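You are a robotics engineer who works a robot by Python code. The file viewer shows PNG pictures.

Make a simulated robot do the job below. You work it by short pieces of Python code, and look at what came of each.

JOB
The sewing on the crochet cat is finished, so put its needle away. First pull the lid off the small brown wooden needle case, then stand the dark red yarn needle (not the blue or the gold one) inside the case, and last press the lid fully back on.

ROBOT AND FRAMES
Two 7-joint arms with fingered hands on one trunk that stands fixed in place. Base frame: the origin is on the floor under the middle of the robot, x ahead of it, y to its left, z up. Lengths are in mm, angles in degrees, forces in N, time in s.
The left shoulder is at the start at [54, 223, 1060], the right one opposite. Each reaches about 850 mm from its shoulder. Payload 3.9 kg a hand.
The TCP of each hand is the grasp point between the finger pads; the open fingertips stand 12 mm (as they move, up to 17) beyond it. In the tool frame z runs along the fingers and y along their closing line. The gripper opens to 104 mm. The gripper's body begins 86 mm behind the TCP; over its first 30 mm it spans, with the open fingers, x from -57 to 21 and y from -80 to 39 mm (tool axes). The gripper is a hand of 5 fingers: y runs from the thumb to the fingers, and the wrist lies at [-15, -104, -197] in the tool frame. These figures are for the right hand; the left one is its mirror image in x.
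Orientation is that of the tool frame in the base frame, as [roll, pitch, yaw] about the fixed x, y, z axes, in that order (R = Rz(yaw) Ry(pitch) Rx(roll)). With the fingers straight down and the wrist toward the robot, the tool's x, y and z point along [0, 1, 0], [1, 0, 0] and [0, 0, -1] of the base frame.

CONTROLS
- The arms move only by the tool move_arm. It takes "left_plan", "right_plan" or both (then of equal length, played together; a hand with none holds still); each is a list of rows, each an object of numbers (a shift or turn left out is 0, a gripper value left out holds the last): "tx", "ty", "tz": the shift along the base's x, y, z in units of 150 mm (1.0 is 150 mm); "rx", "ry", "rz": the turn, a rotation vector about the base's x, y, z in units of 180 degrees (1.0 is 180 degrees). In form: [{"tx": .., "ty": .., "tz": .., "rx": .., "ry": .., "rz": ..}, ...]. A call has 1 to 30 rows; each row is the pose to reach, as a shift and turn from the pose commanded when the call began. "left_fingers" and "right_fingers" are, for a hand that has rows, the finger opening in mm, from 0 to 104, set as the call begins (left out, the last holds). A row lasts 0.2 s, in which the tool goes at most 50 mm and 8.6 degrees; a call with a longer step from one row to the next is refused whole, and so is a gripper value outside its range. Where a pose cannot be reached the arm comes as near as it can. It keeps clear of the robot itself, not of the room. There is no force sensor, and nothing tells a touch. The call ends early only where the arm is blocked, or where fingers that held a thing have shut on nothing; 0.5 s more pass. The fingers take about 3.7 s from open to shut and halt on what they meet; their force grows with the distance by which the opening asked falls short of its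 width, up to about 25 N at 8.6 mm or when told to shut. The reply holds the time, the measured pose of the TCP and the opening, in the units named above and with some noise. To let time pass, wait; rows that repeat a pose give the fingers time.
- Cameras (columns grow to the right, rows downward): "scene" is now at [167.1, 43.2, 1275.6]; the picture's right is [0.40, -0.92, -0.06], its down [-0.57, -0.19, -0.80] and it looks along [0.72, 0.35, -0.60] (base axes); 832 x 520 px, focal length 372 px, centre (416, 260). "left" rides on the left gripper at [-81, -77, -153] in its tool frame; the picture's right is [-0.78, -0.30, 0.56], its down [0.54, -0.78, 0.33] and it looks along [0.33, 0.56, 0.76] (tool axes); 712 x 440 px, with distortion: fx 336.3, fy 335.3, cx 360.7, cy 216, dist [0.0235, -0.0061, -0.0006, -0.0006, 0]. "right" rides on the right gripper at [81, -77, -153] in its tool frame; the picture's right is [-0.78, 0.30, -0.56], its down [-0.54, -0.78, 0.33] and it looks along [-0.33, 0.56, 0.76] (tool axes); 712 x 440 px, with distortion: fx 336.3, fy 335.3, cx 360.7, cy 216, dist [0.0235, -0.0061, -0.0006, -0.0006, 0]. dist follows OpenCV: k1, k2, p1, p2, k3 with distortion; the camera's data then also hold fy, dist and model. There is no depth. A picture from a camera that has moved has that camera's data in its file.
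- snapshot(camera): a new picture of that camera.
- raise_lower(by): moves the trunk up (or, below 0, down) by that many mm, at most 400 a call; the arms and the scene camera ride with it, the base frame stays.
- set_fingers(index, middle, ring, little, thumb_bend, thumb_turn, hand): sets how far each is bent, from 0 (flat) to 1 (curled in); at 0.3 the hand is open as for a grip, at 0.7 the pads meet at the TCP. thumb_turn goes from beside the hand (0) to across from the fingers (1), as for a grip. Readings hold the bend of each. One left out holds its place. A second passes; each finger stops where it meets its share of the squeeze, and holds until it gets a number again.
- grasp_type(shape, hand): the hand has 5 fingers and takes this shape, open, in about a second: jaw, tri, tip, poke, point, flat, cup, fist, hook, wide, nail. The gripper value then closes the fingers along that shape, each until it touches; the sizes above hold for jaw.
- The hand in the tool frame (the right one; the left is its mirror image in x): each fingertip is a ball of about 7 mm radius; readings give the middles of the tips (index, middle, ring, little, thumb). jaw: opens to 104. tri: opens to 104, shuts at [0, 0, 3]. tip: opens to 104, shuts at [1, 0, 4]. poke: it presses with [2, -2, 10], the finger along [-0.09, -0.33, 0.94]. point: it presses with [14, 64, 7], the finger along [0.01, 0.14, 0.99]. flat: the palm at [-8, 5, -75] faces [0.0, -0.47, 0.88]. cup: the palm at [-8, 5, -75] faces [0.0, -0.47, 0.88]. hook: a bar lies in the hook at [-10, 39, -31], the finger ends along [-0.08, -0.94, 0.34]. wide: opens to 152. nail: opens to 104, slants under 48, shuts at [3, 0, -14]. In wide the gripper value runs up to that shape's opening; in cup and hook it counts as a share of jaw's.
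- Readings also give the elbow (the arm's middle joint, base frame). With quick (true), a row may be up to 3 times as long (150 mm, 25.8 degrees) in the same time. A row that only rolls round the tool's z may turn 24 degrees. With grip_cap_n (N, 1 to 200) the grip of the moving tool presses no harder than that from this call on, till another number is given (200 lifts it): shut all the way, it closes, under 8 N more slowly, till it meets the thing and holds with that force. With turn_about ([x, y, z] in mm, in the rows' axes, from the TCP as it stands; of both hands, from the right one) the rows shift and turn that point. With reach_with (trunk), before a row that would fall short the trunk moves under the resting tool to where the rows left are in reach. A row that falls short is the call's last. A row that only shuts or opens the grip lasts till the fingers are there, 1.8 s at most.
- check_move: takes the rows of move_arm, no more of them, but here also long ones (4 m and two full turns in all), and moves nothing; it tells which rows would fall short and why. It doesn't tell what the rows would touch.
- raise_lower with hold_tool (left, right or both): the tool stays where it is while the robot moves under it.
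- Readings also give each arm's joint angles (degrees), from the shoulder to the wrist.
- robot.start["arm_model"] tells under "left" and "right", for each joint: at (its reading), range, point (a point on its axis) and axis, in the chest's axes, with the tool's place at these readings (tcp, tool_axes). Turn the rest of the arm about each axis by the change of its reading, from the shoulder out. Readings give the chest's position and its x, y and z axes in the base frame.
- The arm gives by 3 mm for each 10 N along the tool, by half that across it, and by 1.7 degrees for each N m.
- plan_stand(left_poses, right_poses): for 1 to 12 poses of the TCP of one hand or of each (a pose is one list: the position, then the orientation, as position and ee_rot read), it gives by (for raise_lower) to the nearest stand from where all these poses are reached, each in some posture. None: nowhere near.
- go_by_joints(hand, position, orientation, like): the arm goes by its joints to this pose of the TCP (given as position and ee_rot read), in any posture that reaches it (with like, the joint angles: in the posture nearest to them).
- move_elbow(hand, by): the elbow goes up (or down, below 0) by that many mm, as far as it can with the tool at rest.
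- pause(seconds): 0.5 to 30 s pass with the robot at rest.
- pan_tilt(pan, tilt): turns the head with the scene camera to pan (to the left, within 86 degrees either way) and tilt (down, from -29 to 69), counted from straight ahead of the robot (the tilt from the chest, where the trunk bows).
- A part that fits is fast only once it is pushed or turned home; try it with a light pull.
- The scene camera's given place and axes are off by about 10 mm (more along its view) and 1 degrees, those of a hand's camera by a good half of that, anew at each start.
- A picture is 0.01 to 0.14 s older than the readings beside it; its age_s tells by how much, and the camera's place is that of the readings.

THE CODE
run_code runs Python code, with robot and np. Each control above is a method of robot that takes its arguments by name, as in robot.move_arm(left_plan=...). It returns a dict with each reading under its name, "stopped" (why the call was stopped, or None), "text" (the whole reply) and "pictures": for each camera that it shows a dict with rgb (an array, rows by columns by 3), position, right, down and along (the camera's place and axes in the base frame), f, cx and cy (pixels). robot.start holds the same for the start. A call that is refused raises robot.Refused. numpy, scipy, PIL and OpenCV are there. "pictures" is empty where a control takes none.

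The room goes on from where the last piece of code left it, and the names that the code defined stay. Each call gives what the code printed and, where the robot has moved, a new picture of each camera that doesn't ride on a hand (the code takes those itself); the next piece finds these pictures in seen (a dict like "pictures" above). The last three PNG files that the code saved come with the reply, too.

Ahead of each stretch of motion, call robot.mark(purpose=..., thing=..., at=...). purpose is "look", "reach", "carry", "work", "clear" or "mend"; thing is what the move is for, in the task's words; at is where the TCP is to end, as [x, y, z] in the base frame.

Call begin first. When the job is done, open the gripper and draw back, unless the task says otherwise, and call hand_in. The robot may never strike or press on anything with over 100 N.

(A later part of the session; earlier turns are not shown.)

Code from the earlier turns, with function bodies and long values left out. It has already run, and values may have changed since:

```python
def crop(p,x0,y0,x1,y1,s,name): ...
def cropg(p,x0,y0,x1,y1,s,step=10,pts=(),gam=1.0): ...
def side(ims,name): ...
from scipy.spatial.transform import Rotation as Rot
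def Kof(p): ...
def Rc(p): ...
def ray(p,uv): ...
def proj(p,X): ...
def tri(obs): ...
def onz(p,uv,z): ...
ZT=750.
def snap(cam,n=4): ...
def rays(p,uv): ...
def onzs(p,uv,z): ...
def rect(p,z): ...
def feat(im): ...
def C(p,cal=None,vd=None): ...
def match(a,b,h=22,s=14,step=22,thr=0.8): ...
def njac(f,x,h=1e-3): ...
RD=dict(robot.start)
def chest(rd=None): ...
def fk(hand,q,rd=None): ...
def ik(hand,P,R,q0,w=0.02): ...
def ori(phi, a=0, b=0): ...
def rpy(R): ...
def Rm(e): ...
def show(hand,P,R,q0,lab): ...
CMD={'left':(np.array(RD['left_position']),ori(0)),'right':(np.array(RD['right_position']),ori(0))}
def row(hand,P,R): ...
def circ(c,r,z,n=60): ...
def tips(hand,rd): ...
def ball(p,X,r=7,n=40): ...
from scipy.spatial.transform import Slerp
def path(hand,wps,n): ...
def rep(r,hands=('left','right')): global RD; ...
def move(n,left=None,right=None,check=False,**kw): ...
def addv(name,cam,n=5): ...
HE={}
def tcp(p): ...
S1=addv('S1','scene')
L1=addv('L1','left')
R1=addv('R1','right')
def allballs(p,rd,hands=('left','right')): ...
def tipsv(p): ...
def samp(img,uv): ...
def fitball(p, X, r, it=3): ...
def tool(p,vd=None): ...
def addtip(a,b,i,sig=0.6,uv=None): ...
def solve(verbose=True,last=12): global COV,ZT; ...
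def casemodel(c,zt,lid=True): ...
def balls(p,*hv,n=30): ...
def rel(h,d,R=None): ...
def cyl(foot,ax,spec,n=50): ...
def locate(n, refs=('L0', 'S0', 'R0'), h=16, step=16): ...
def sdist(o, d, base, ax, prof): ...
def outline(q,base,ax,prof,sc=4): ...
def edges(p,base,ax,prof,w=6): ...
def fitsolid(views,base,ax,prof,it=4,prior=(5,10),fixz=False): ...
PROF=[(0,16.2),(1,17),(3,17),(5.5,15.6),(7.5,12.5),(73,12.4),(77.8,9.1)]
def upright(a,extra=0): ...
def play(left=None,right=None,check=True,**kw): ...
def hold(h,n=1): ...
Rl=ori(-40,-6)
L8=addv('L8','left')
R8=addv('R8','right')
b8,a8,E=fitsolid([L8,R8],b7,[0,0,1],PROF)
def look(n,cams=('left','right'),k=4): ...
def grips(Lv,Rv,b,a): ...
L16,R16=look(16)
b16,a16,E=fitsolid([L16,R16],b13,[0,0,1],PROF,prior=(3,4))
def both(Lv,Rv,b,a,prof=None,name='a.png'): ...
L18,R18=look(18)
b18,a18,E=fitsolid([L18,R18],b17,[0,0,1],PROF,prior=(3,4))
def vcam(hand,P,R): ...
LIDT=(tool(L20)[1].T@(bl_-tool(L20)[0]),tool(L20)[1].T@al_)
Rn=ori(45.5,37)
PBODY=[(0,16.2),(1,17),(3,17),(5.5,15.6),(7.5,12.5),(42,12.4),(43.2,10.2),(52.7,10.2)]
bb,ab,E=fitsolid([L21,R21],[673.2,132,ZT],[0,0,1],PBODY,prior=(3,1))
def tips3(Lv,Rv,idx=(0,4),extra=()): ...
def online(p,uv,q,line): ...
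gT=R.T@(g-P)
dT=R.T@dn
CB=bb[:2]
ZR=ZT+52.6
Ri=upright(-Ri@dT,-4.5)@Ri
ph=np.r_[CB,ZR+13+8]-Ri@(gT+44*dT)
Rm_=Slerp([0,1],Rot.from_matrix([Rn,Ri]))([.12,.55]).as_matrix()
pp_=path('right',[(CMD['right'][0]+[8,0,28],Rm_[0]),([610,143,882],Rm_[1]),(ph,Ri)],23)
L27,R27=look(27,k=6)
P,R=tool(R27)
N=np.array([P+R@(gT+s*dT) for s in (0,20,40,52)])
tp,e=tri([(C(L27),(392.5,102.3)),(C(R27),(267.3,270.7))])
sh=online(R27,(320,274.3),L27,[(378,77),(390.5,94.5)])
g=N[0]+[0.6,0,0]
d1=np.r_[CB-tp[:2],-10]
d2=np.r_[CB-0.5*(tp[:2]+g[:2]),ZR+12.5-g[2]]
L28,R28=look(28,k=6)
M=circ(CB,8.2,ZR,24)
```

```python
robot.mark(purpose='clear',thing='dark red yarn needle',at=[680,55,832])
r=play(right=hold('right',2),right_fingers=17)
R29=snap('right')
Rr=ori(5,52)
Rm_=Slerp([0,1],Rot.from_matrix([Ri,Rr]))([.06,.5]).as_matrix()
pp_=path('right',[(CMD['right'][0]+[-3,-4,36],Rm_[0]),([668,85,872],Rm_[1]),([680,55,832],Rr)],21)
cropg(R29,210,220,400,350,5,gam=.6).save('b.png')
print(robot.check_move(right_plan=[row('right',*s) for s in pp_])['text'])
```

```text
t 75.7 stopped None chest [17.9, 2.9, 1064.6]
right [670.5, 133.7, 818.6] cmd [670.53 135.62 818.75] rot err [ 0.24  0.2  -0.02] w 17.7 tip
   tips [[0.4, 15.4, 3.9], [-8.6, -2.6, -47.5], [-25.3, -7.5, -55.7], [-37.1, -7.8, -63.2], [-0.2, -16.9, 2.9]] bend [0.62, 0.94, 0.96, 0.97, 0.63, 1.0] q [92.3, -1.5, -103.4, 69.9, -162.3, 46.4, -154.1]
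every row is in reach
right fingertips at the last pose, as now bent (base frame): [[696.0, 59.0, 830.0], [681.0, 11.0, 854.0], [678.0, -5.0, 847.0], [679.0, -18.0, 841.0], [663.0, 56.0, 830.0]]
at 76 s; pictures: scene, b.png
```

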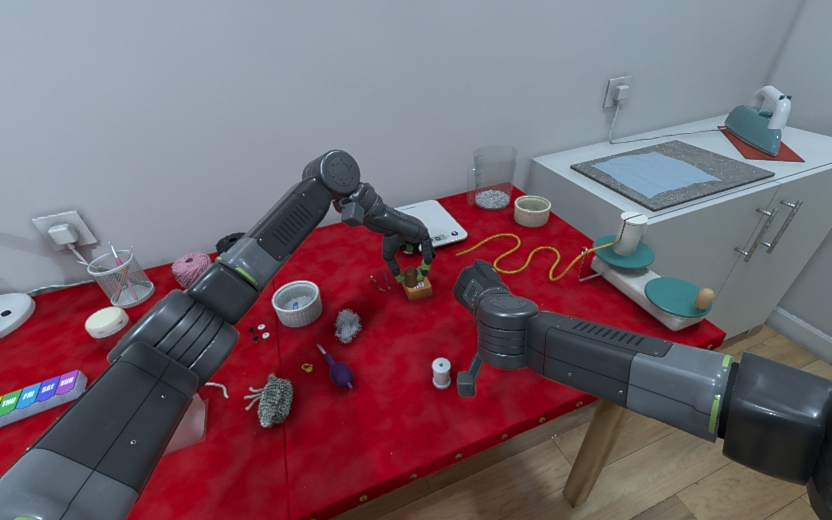

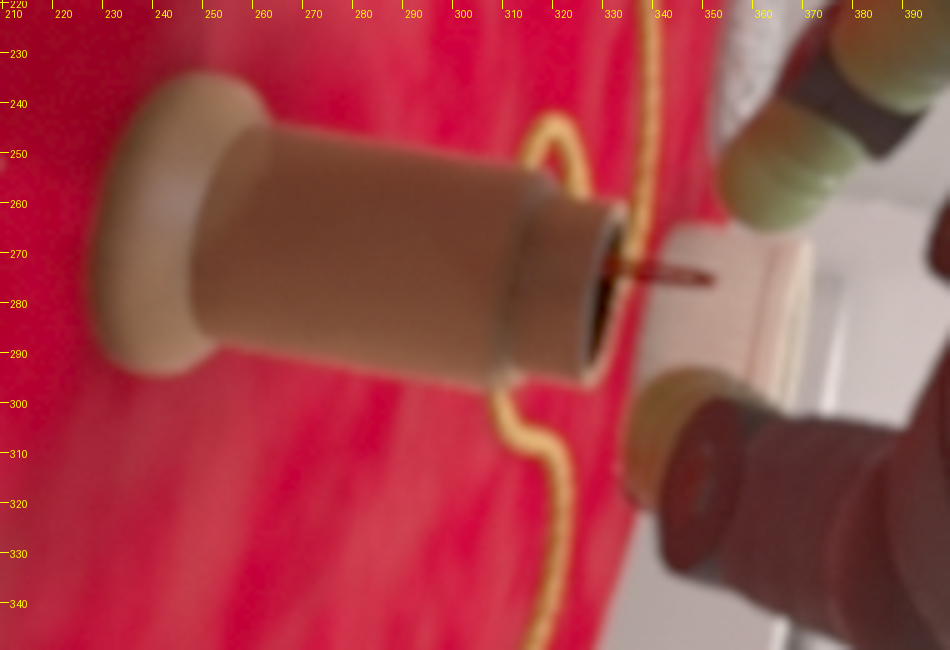

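```python
Rl2=upright(Rl@LIDT[1])@Rl
plh=np.r_[CB,ZR+22]-Rl2@LIDT[0]+[0,0.5,0]
robot.mark(purpose='carry',thing='lid of the needle case',at=[float(v) for v in plh-[0,0,32]])
r=play(right=pp_,left=hold('left',11)+path('left',[(plh+[-8,40,12],ori(-43,-6)),(plh,Rl2)],12))
L30,R30,S30=look(30,('left','right','scene'),6)
PLID=[(0,12.0),(0.6,12.3),(29,12.3),(33.7,9.0)]
bb,ab,E=fitsolid([L30,R30],bb,[0,0,1],PBODY,prior=(3,.2))
P,R=tool(L30);bl_,al_,E=fitsolid([L30,R30],P+R@LIDT[0],R@LIDT[1],PLID,prior=(2,2));print(R.T@(bl_-P),R.T@al_,LIDT)
def showlid(Lv,Rv,name='a.png',pts=True):
    side([cropg(Lv,320,240,460,350,7,pts=np.vstack([outline(C(Lv),bl_,al_,PLID)[0][::2],outline(C(Lv),bb,ab,PBODY)[0][::2]]) if pts else (),gam=.7),cropg(Rv,200,190,330,320,7,pts=np.vstack([outline(C(Rv),bl_,al_,PLID)[0][::2],outline(C(Rv),bb,ab,PBODY)[0][::2]]) if pts else (),gam=.7)],name)
showlid(L30,R30)
cropg(S30,465,265,525,335,12,gam=.7).save('b.png')
```

```text
t 80.8 stopped None chest [18.0, 0.5, 1065.3]
left [677.3, 133.3, 843.6] cmd [675.84 133.94 843.8 ] rot err [-0.27  0.02 -0.16] w 16.1 tri
   tips [[-7.8, 15.3, 3.6], [8.8, 13.3, 3.4], [25.1, -4.3, -66.2], [37.1, -6.1, -70.7], [-0.2, -17.5, 2.8]] bend [0.64, 0.65, 1.0, 1.0, 0.63, 1.0] q [78.5, 23.0, -49.1, 60.9, 70.0, -72.5, -12.3]
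right [680.2, 54.8, 831.7] cmd [680.  55. 832.] rot err [ 0.09  0.13 -0.04] w 17.7 tip
   tips [[0.4, 15.4, 3.9], [-10.2, -4.0, -46.6], [-25.2, -7.6, -54.6], [-35.4, -9.0, -61.9], [-0.2, -16.9, 2.9]] bend [0.62, 0.93, 0.95, 0.96, 0.63, 1.0] q [77.6, 18.5, -72.4, 64.1, -97.5, 30.7, -132.5]
L30 [ 0.26  0.07 -1.13 -0.01  0.02  0.13] res 0.1451273671979286 (array([675.77, 132.19, 843.12]), array([-0.06, -1.75, -0.68]))
R30 [ 0.21 -0.22 -0.05 -0.09  0.04 -0.09] res 0.19551269852666597 (array([679.93,  54.71, 832.32]), array([-0.07, -0.29,  0.32]))
S30 [ 0.02  0.36 -0.02  0.04  0.02  0.01] res 0.15734994815985007
fit [674.19 132.34 749.86] axis deg [-0.31 -0.21 57.29] n [80, 93] res 0.13 0.12 sd [0.05 0.05 0.09 0.1  0.1 ]
fit [674.43 131.07 823.66] axis deg [ 0.51  0.4  57.29] n [45, 51] res 0.09 -0.01 sd [0.09 0.09 0.1  0.27 0.29]
[ 0.28 -0.1  19.53] [-0.09 -0.01 -1.  ] (array([-0.05, -0.33, 19.43]), array([-0.1 , -0.01, -0.99]))
at 81 s; pictures: scene, a.png, b.png
```

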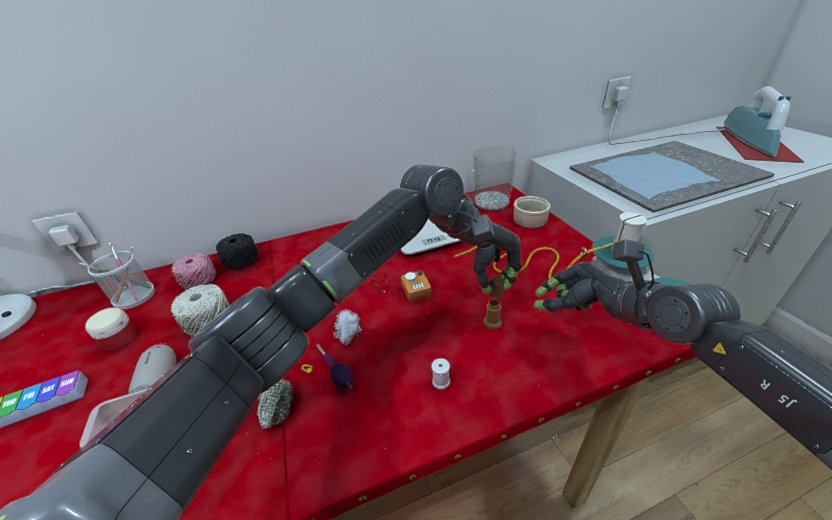

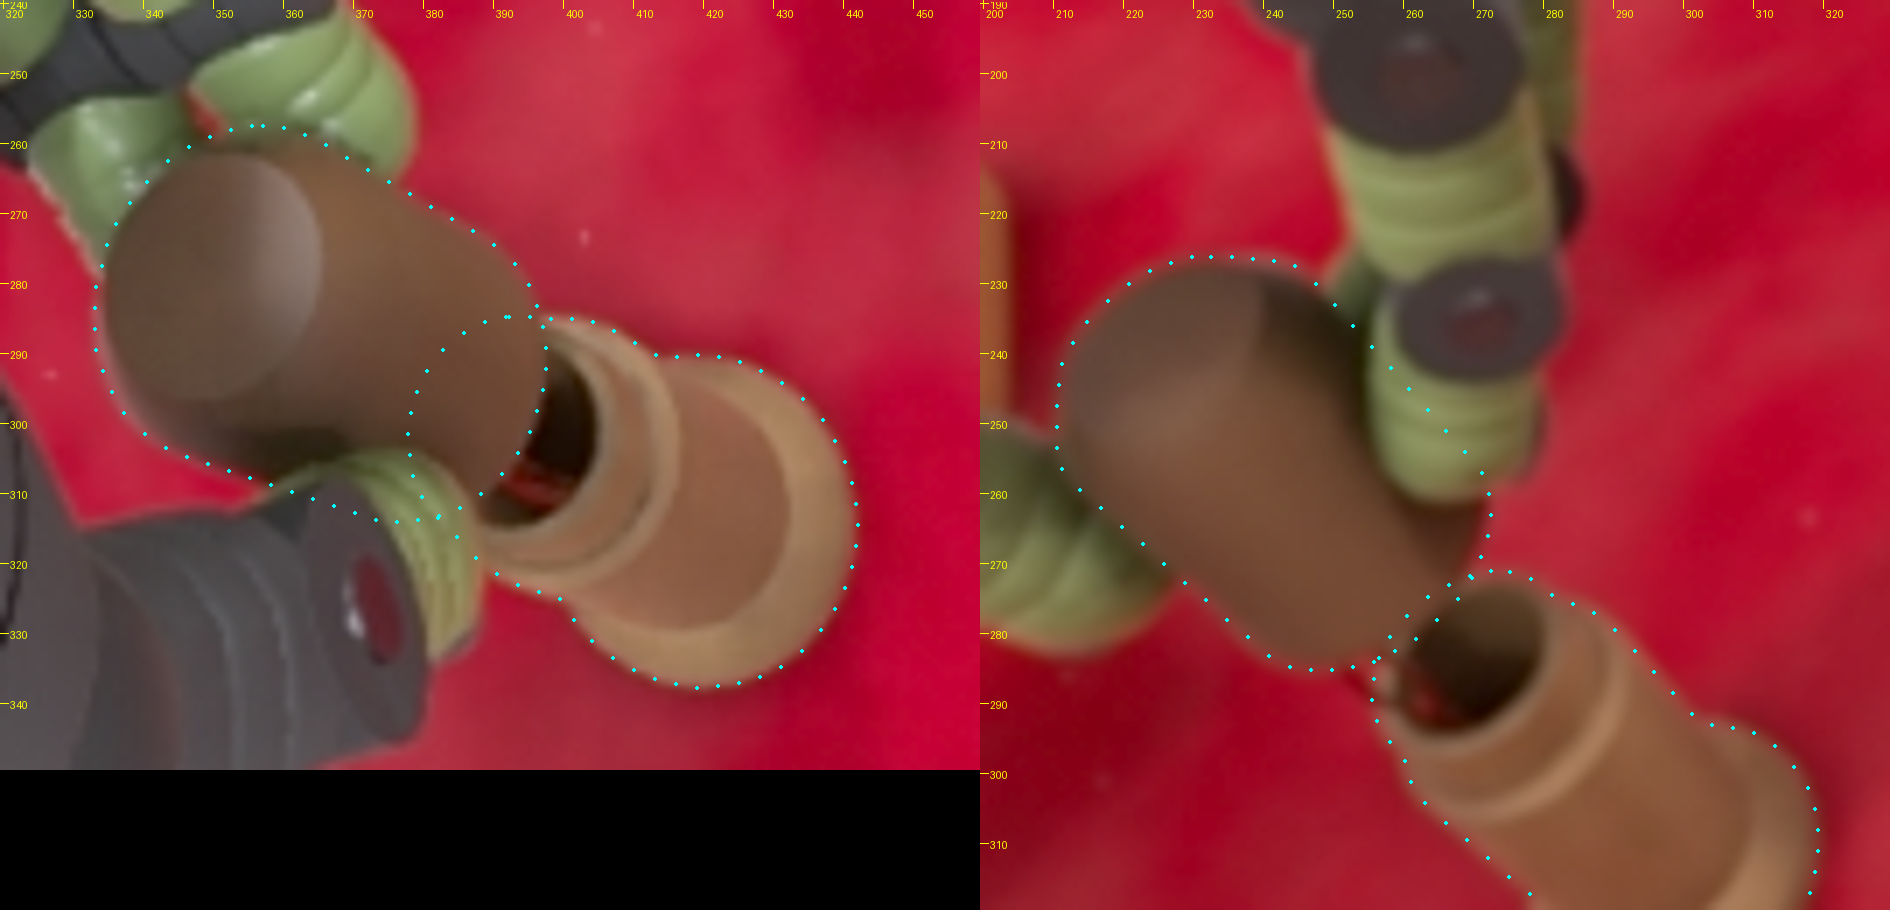

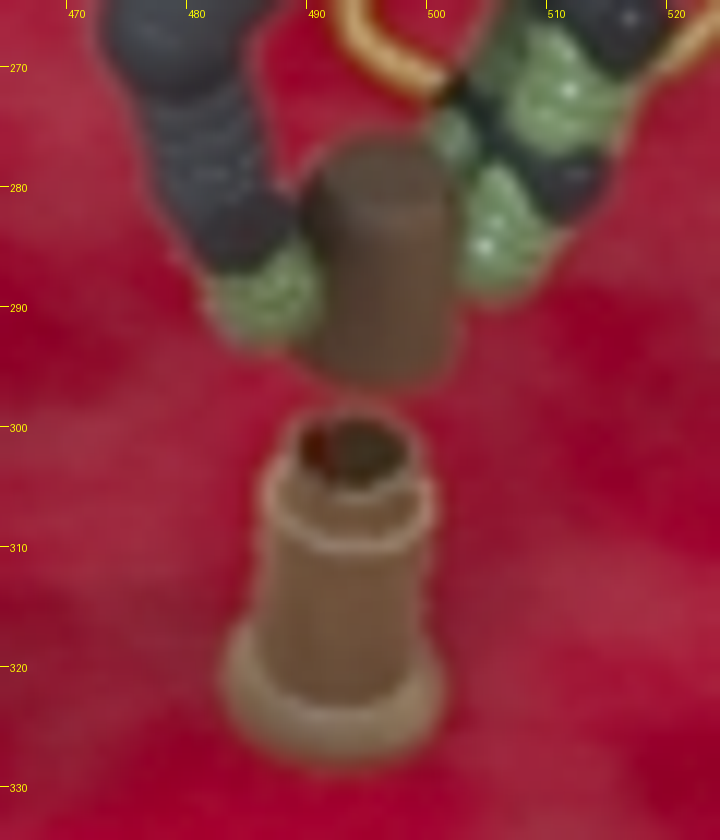

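```python
R29['name']='R28'
et=online(R29,(352.5,275.5),R30,[(251.5,286),(263,292)]);off=et[:2]-bb[:2];print('eye top',et,off,np.linalg.norm(off),et[2]-ZR)
u=off/np.linalg.norm(off);assert u[0]<-.7
c=CMD['left'][0]+np.r_[bb[:2]-bl_[:2],ZR-bl_[2]]
r=play(left=path('left',[(c+np.r_[4*u,16],Rl2),(c+np.r_[4*u,8],Rl2),(c+[0,0,3.5],Rl2)],9))
L31,R31=look(31,k=6)
def fit2(Lv,Rv,pr=(3,.3)):
    global bb,ab,bl_,al_
    PB=PBODY[:5]+[(38,12.4)]
    bb,ab,E=fitsolid([Lv,Rv],bb,[0,0,1],PB,prior=pr)
    P,R=tool(Lv);bl_,al_,E=fitsolid([Lv,Rv],P+R@LIDT[0],R@LIDT[1],PLID,prior=(.3,.3));print(R.T@(bl_-P),R.T@al_)
P,R=tool(L30);LIDT=(0.6*R.T@(bl_-P)+0.4*LIDT[0],0.5*(R.T@al_+LIDT[1]))
P,R=tool(L31);bl_,al_=P+R@LIDT[0],R@LIDT[1];print('lid-neck',bl_-np.r_[bb[:2],ZR])
showlid(L31,R31)
```

```text
eye top [665.84 135.3  814.54] [-8.35  2.96] 8.857510271072131 12.055367248105199
t 83.5 stopped None chest [18.1, 0.5, 1065.2]
left [675.4, 134.7, 827.2] cmd [675.6  135.21 826.12] rot err [-0.07  0.11 -0.18] w 16.2 tri
   tips [[-7.8, 15.3, 3.6], [8.8, 13.3, 3.4], [25.1, -4.3, -66.2], [37.1, -6.1, -70.7], [-0.2, -17.5, 2.8]] bend [0.64, 0.65, 1.0, 1.0, 0.63, 1.0] q [76.7, 23.4, -49.0, 61.1, 69.7, -71.1, -13.2]
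L31 [-0.59 -0.67 -1.01 -0.02 -0.04  0.07] res 0.17653732481220144 (array([674.51, 135.04, 826.75]), array([-1.09, -0.17,  0.63]))
R31 [ 1.75 -1.02 -0.46  0.07  0.07 -0.01] res 0.21728303927950865 (array([680.1 ,  54.62, 832.28]), array([ 0.1 , -0.38,  0.28]))
lid-neck [-1.19  1.56  4.86]
at 84 s; pictures: scene, a.png
```

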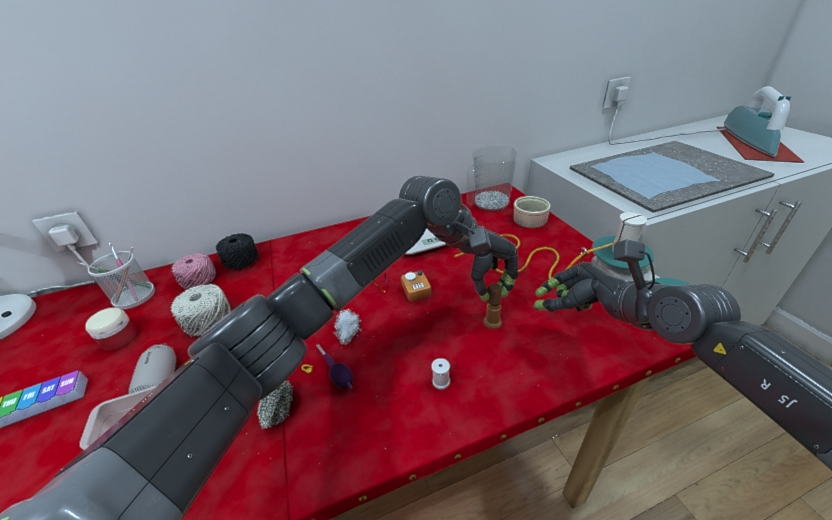

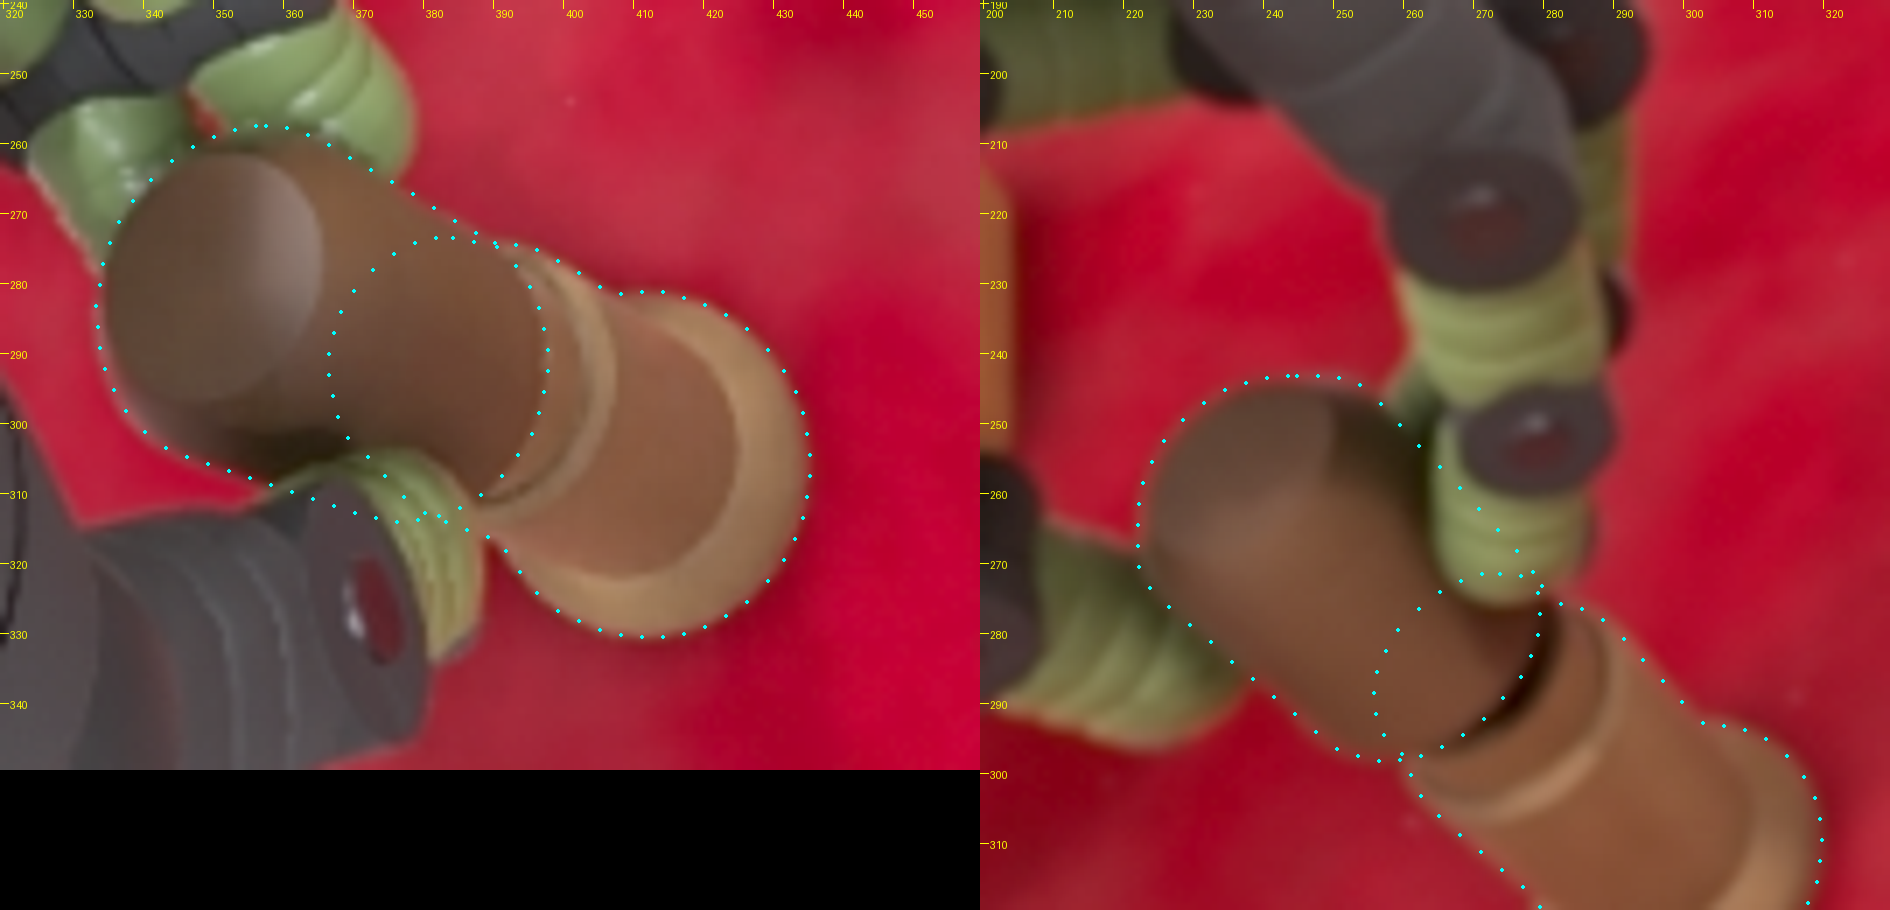

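```python
r=play(left=path('left',rel('left',[1.2,-1.45,-3.2]),2))
L32,R32=look(32,k=6)
P,R=tool(L32);bl_,al_=P+R@LIDT[0],R@LIDT[1];print('lid-neck',bl_-np.r_[bb[:2],ZR],np.degrees(al_))
showlid(L32,R32)
```

```text
t 84.2 stopped None chest [18.1, 0.4, 1065.2]
left [676.7, 133.1, 821.8] cmd [676.8  133.76 822.92] rot err [-0.07  0.11 -0.18] w 17.1 tri
   tips [[-7.8, 15.3, 3.6], [9.0, 14.7, 4.0], [25.1, -4.3, -66.2], [37.1, -6.1, -70.7], [1.0, -18.2, 2.9]] bend [0.64, 0.65, 1.0, 1.0, 0.62, 1.0] q [76.5, 23.0, -49.1, 60.5, 69.6, -70.7, -13.4]
L32 [-0.8   0.38 -1.3  -0.01 -0.03  0.12] res 0.15448310602759927 (array([675.7 , 132.84, 822.96]), array([-1.1 , -0.92,  0.04]))
R32 [ 1.73 -1.11 -0.43  0.06  0.07 -0.  ] res 0.20914113097217465 (array([680.14,  54.55, 832.21]), array([ 0.14, -0.45,  0.21]))
lid-neck [-0.   -0.65  1.08] [ 0.27  0.26 57.29]
at 84 s; pictures: scene, a.png
```

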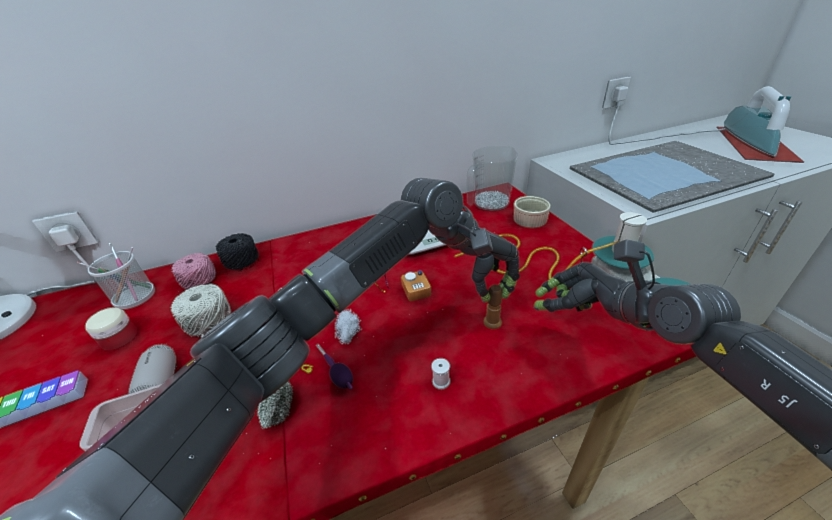

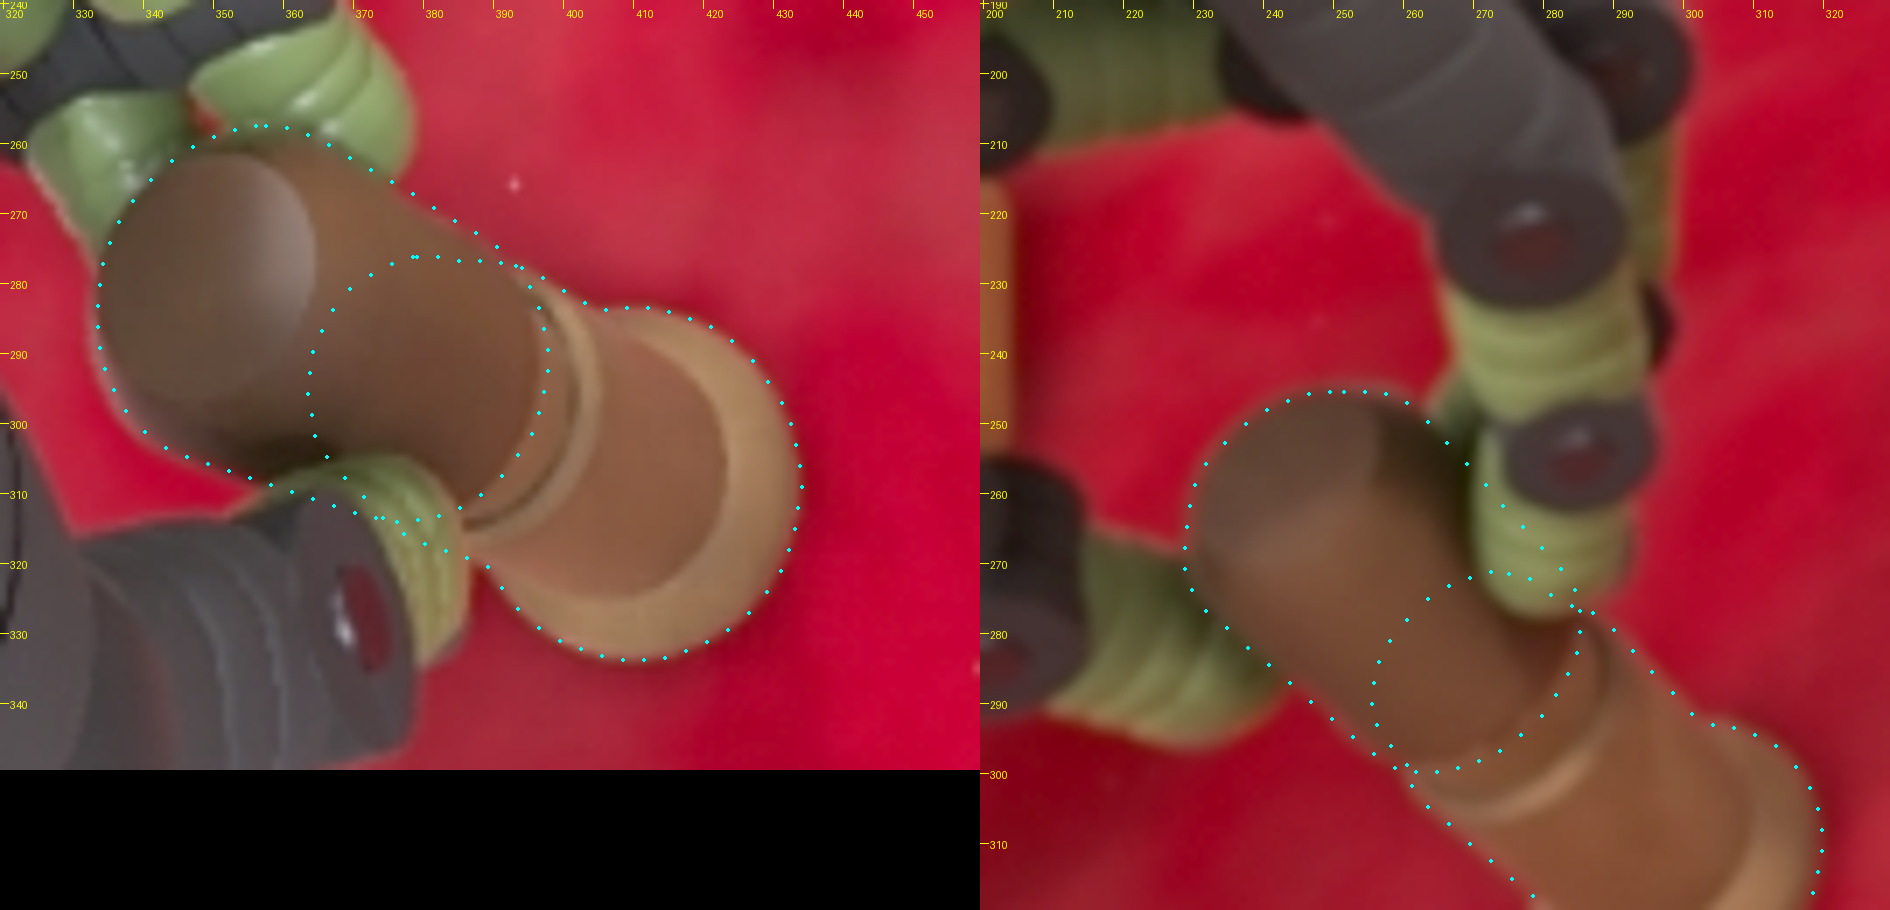

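```python
robot.mark(purpose='work',thing='lid of the needle case',at=[float(v) for v in CMD['left'][0]-[0,0,12]])
r=play(left=path('left',rel('left',[-0.1,0.3,-5]),4))
L33,R33=look(33,k=6)
P,R=tool(L33);bl_,al_=P+R@LIDT[0],R@LIDT[1];print('lid-neck',bl_-np.r_[bb[:2],ZR],np.degrees(al_))
_=fitsolid([L33,R33],bl_,al_,PLID,prior=(2,2))
showlid(L33,R33)
```

```text
t 85.4 stopped None chest [18.1, 0.4, 1065.2]
left [676.3, 132.2, 816.8] cmd [676.7  134.06 817.92] rot err [-0.07  0.11 -0.18] w 18.6 tri
   tips [[-7.8, 15.3, 3.6], [9.0, 14.7, 4.0], [25.1, -4.3, -66.2], [37.1, -6.1, -70.7], [1.5, -18.1, 2.4]] bend [0.64, 0.65, 1.0, 1.0, 0.62, 1.0] q [76.0, 22.8, -49.2, 60.3, 69.4, -70.2, -13.6]
L33 [-0.49  0.09 -0.56  0.02  0.03  0.12] res 0.14567943126306498 (array([675.5 , 132.17, 817.  ]), array([-1.2 , -1.89, -0.92]))
R33 [ 1.71 -0.93 -0.56  0.09  0.08 -0.02] res 0.23713467444892825 (array([680.16,  54.48, 831.91]), array([ 0.16, -0.52, -0.09]))
lid-neck [-0.21 -1.31 -4.88] [ 0.3   0.24 57.29]
fit [673.47 130.92 797.89] axis deg [ 3.34  1.66 57.17] n [45, 43] res 0.08 -0.0 sd [0.13 0.1  0.13 0.29 0.35]
at 85 s; pictures: scene, a.png
```

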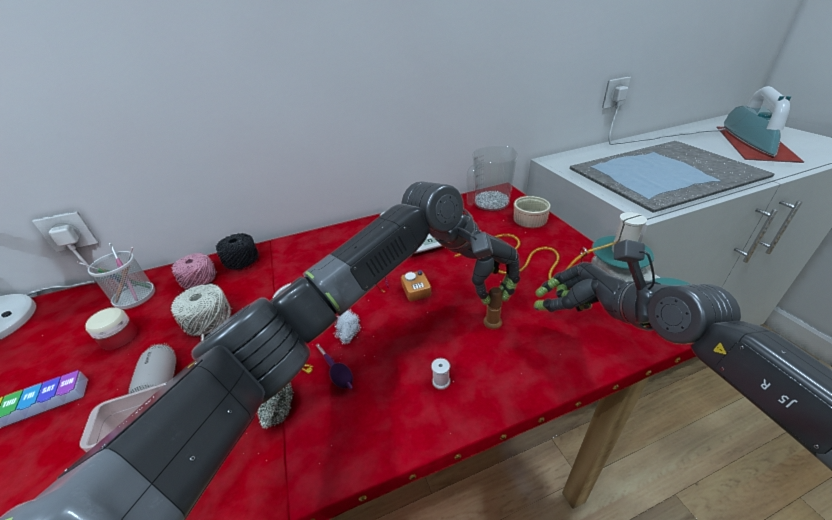

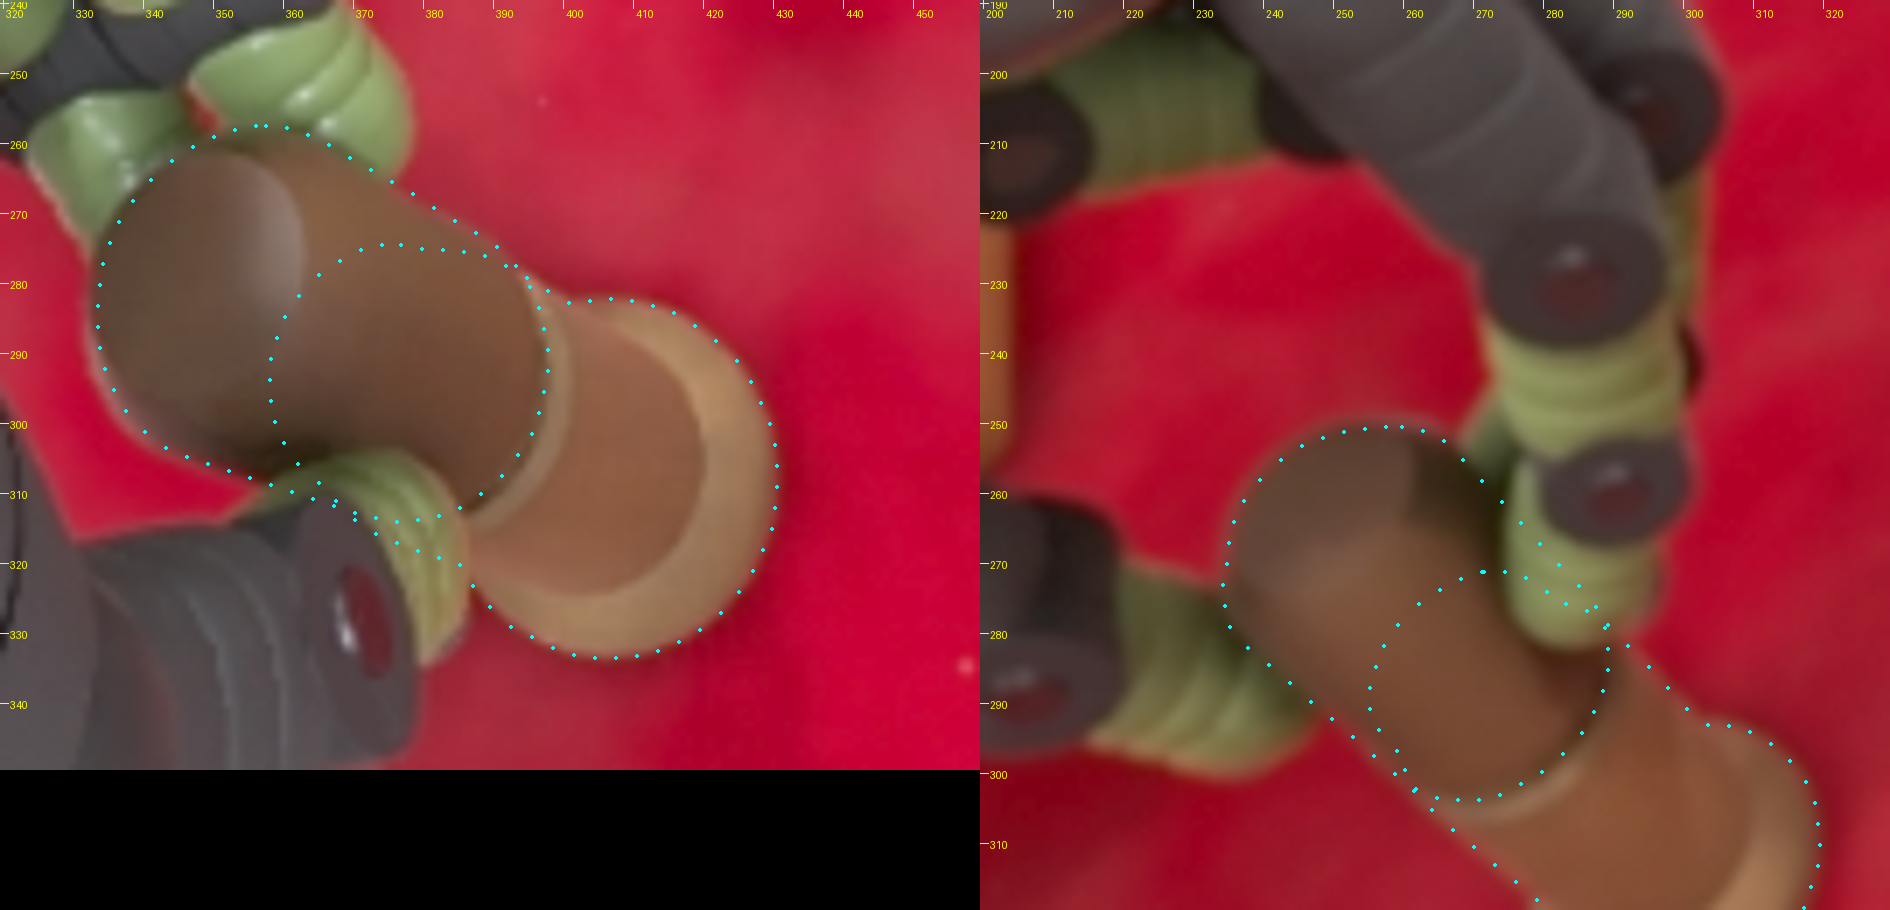

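```python
c=CMD['left'][0]
r=play(left=path('left',[(c+[0,0.9,-3],Rl2),(c+[0,1.0,-7.8],Rl2)],7),grip_cap_n=16)
L34,R34=look(34,k=6)
P,R=tool(L34);bl_,al_=P+R@LIDT[0],R@LIDT[1];print('lid by hand',bl_-np.r_[bb[:2],ZT])
b34,a34,E=fitsolid([L34,R34],bb,[0,0,1],PROF,prior=(2,2))
_=fitsolid([L34,R34],np.r_[bb[:2],ZT+44],[0,0,1],PLID,prior=(2,2))
def showfull(Lv,Rv,b,a,name='a.png'):
    side([cropg(Lv,320,240,460,350,7,pts=outline(C(Lv),b,a,PROF)[0][::2],gam=.7),cropg(Rv,210,220,340,340,7,pts=outline(C(Rv),b,a,PROF)[0][::2],gam=.7)],name)
showfull(L34,R34,b34,a34)
```

```text
t 86.9 stopped None chest [18.6, 1.0, 1064.8]
left [678.0, 132.2, 813.8] cmd [676.7  135.06 810.12] rot err [-0.26 -0.12 -0.15] w 16.4 tri
   tips [[-8.6, 13.8, 4.0], [7.5, 12.6, 3.8], [25.1, -4.3, -66.2], [37.1, -6.1, -70.7], [-0.2, -18.5, 2.8]] bend [0.64, 0.66, 1.0, 1.0, 0.62, 1.0] q [75.7, 22.7, -49.0, 59.8, 69.3, -69.6, -14.3]
L34 [ 0.74 -0.78  1.16  0.01 -0.01  0.09] res 0.16593084009048523 (array([676.74, 133.27, 814.04]), array([ 0.04, -1.79,  3.91]))
R34 [ 1.73 -1.18 -0.48  0.05  0.08 -0.01] res 0.21694137983685916 (array([679.81,  54.42, 832.49]), array([-0.19, -0.58,  0.49]))
lid by hand [ 1.12 -0.28 44.75]
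fit [674.43 132.14 750.48] axis deg [ 0.71  0.07 57.29] n [104, 106] res 0.14 0.1 sd [0.05 0.05 0.1  0.07 0.08]
fit [674.02 131.52 794.76] axis deg [ 3.22  1.76 57.18] n [44, 42] res 0.08 0.0 sd [0.11 0.1  0.13 0.3  0.32]
at 87 s; pictures: scene, a.png
```

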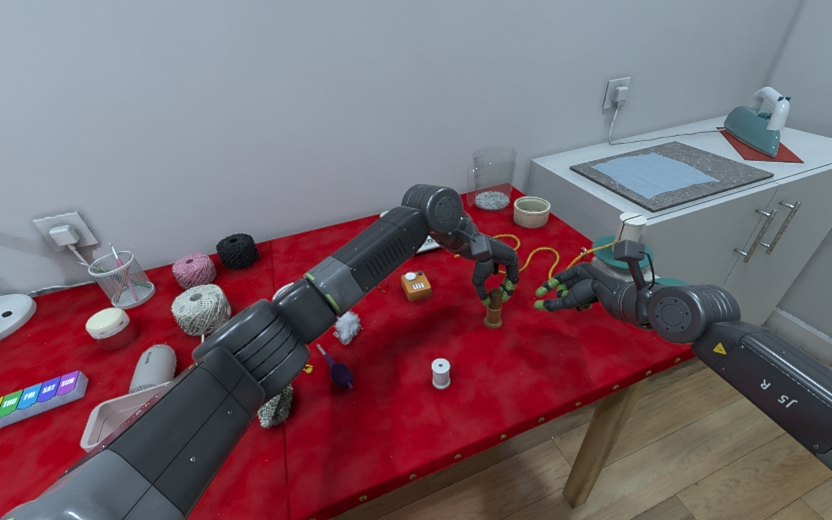

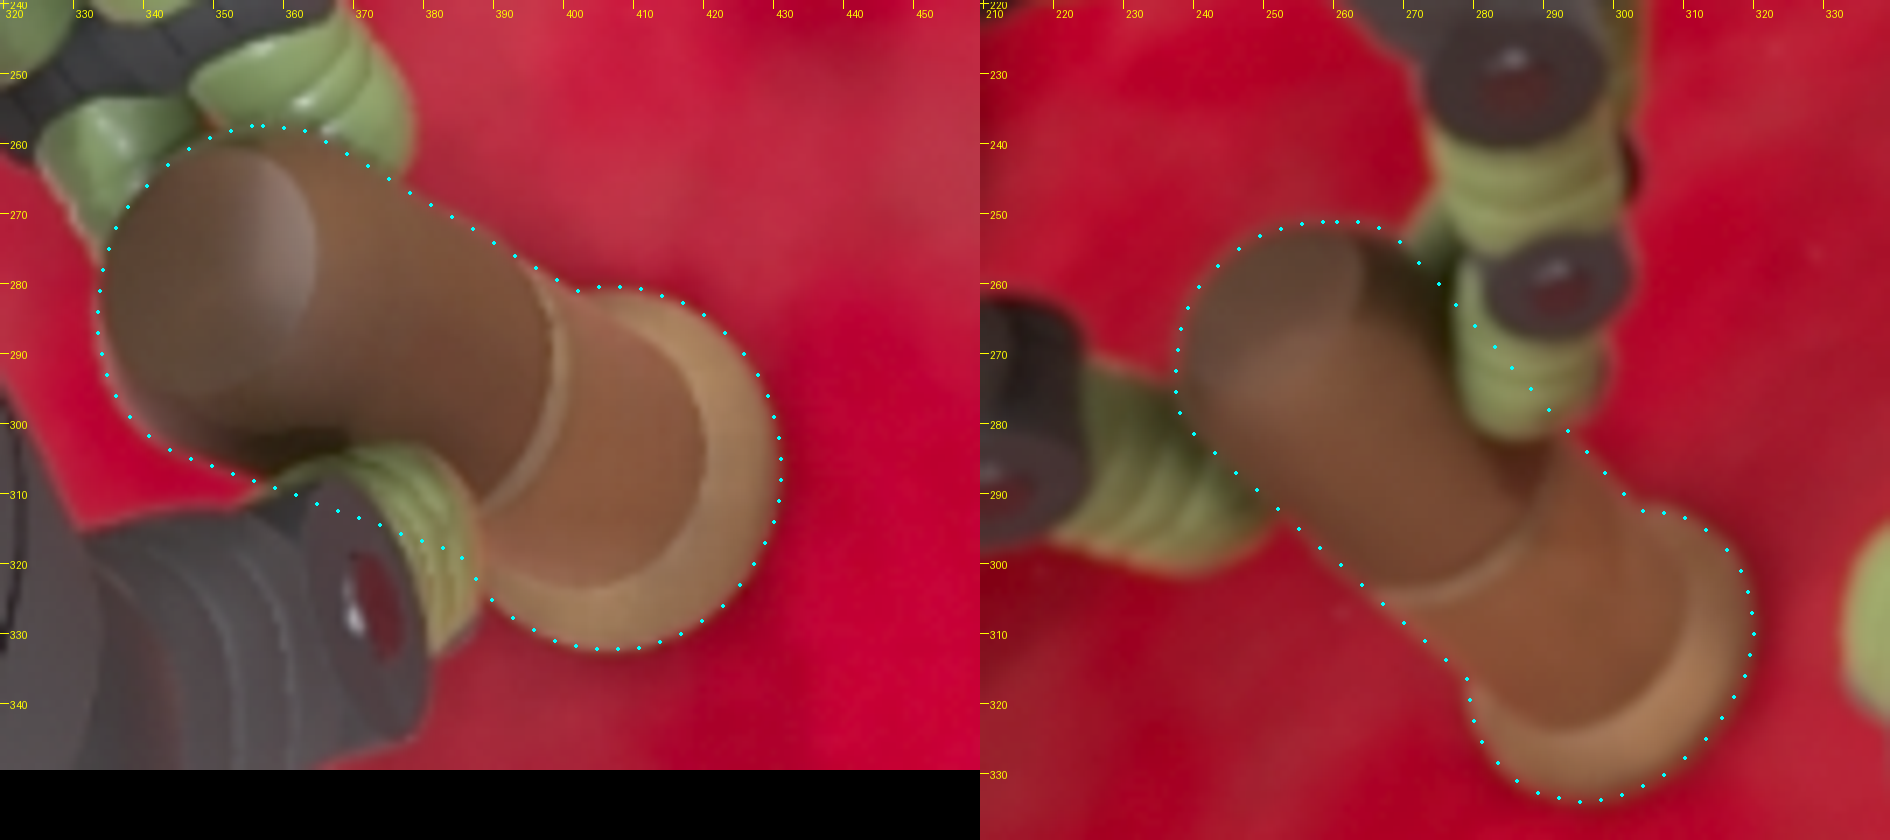

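```python
for Lv,Rv,b in ((L1,R1,np.array([671.6,134.44,749.7])),(L8,R8,b8),(L16,R16,b16),(L18,R18,b18)):
    x=fitsolid([Lv,Rv],b+[0,0,44],[0,0,1],PLID,prior=(2,2));print('   rel',x[0]-b)
side([cropg(L18,325,250,440,340,8,gam=.7),cropg(L34,325,250,440,340,8,gam=.7)],'a.png')
side([cropg(R1,250,245,340,340,9,gam=.7),cropg(R34,230,243,328,343,8.5,gam=.7)],'b.png')
S34=snap('scene',8)
side([cropg(S1,470,280,515,335,14,gam=.7),cropg(S34,470,280,515,335,14,gam=.7)],'c.png')
```

```text
fit [670.97 133.72 793.95] axis deg [ 1.51  1.9  57.24] n [49, 69] res 0.1 0.08 sd [0.1  0.11 0.11 0.23 0.25]
   rel [-0.63 -0.72 44.25]
fit [672.68 135.51 793.64] axis deg [ 2.61  1.13 57.23] n [71, 80] res 0.11 0.07 sd [0.1  0.08 0.11 0.22 0.27]
   rel [-0.97 -0.28 43.92]
fit [672.66 134.   794.2 ] axis deg [ 3.27  1.99 57.17] n [59, 79] res 0.12 0.03 sd [0.12 0.1  0.08 0.27 0.31]
   rel [-1.45 -0.85 44.14]
fit [670.15 131.35 794.66] axis deg [ 5.69  5.12 56.78] n [44, 55] res 0.18 0.04 sd [0.14 0.12 0.1  0.31 0.34]
   rel [-3.14 -1.94 44.6 ]
at 87 s; pictures: a.png, b.png, c.png
```

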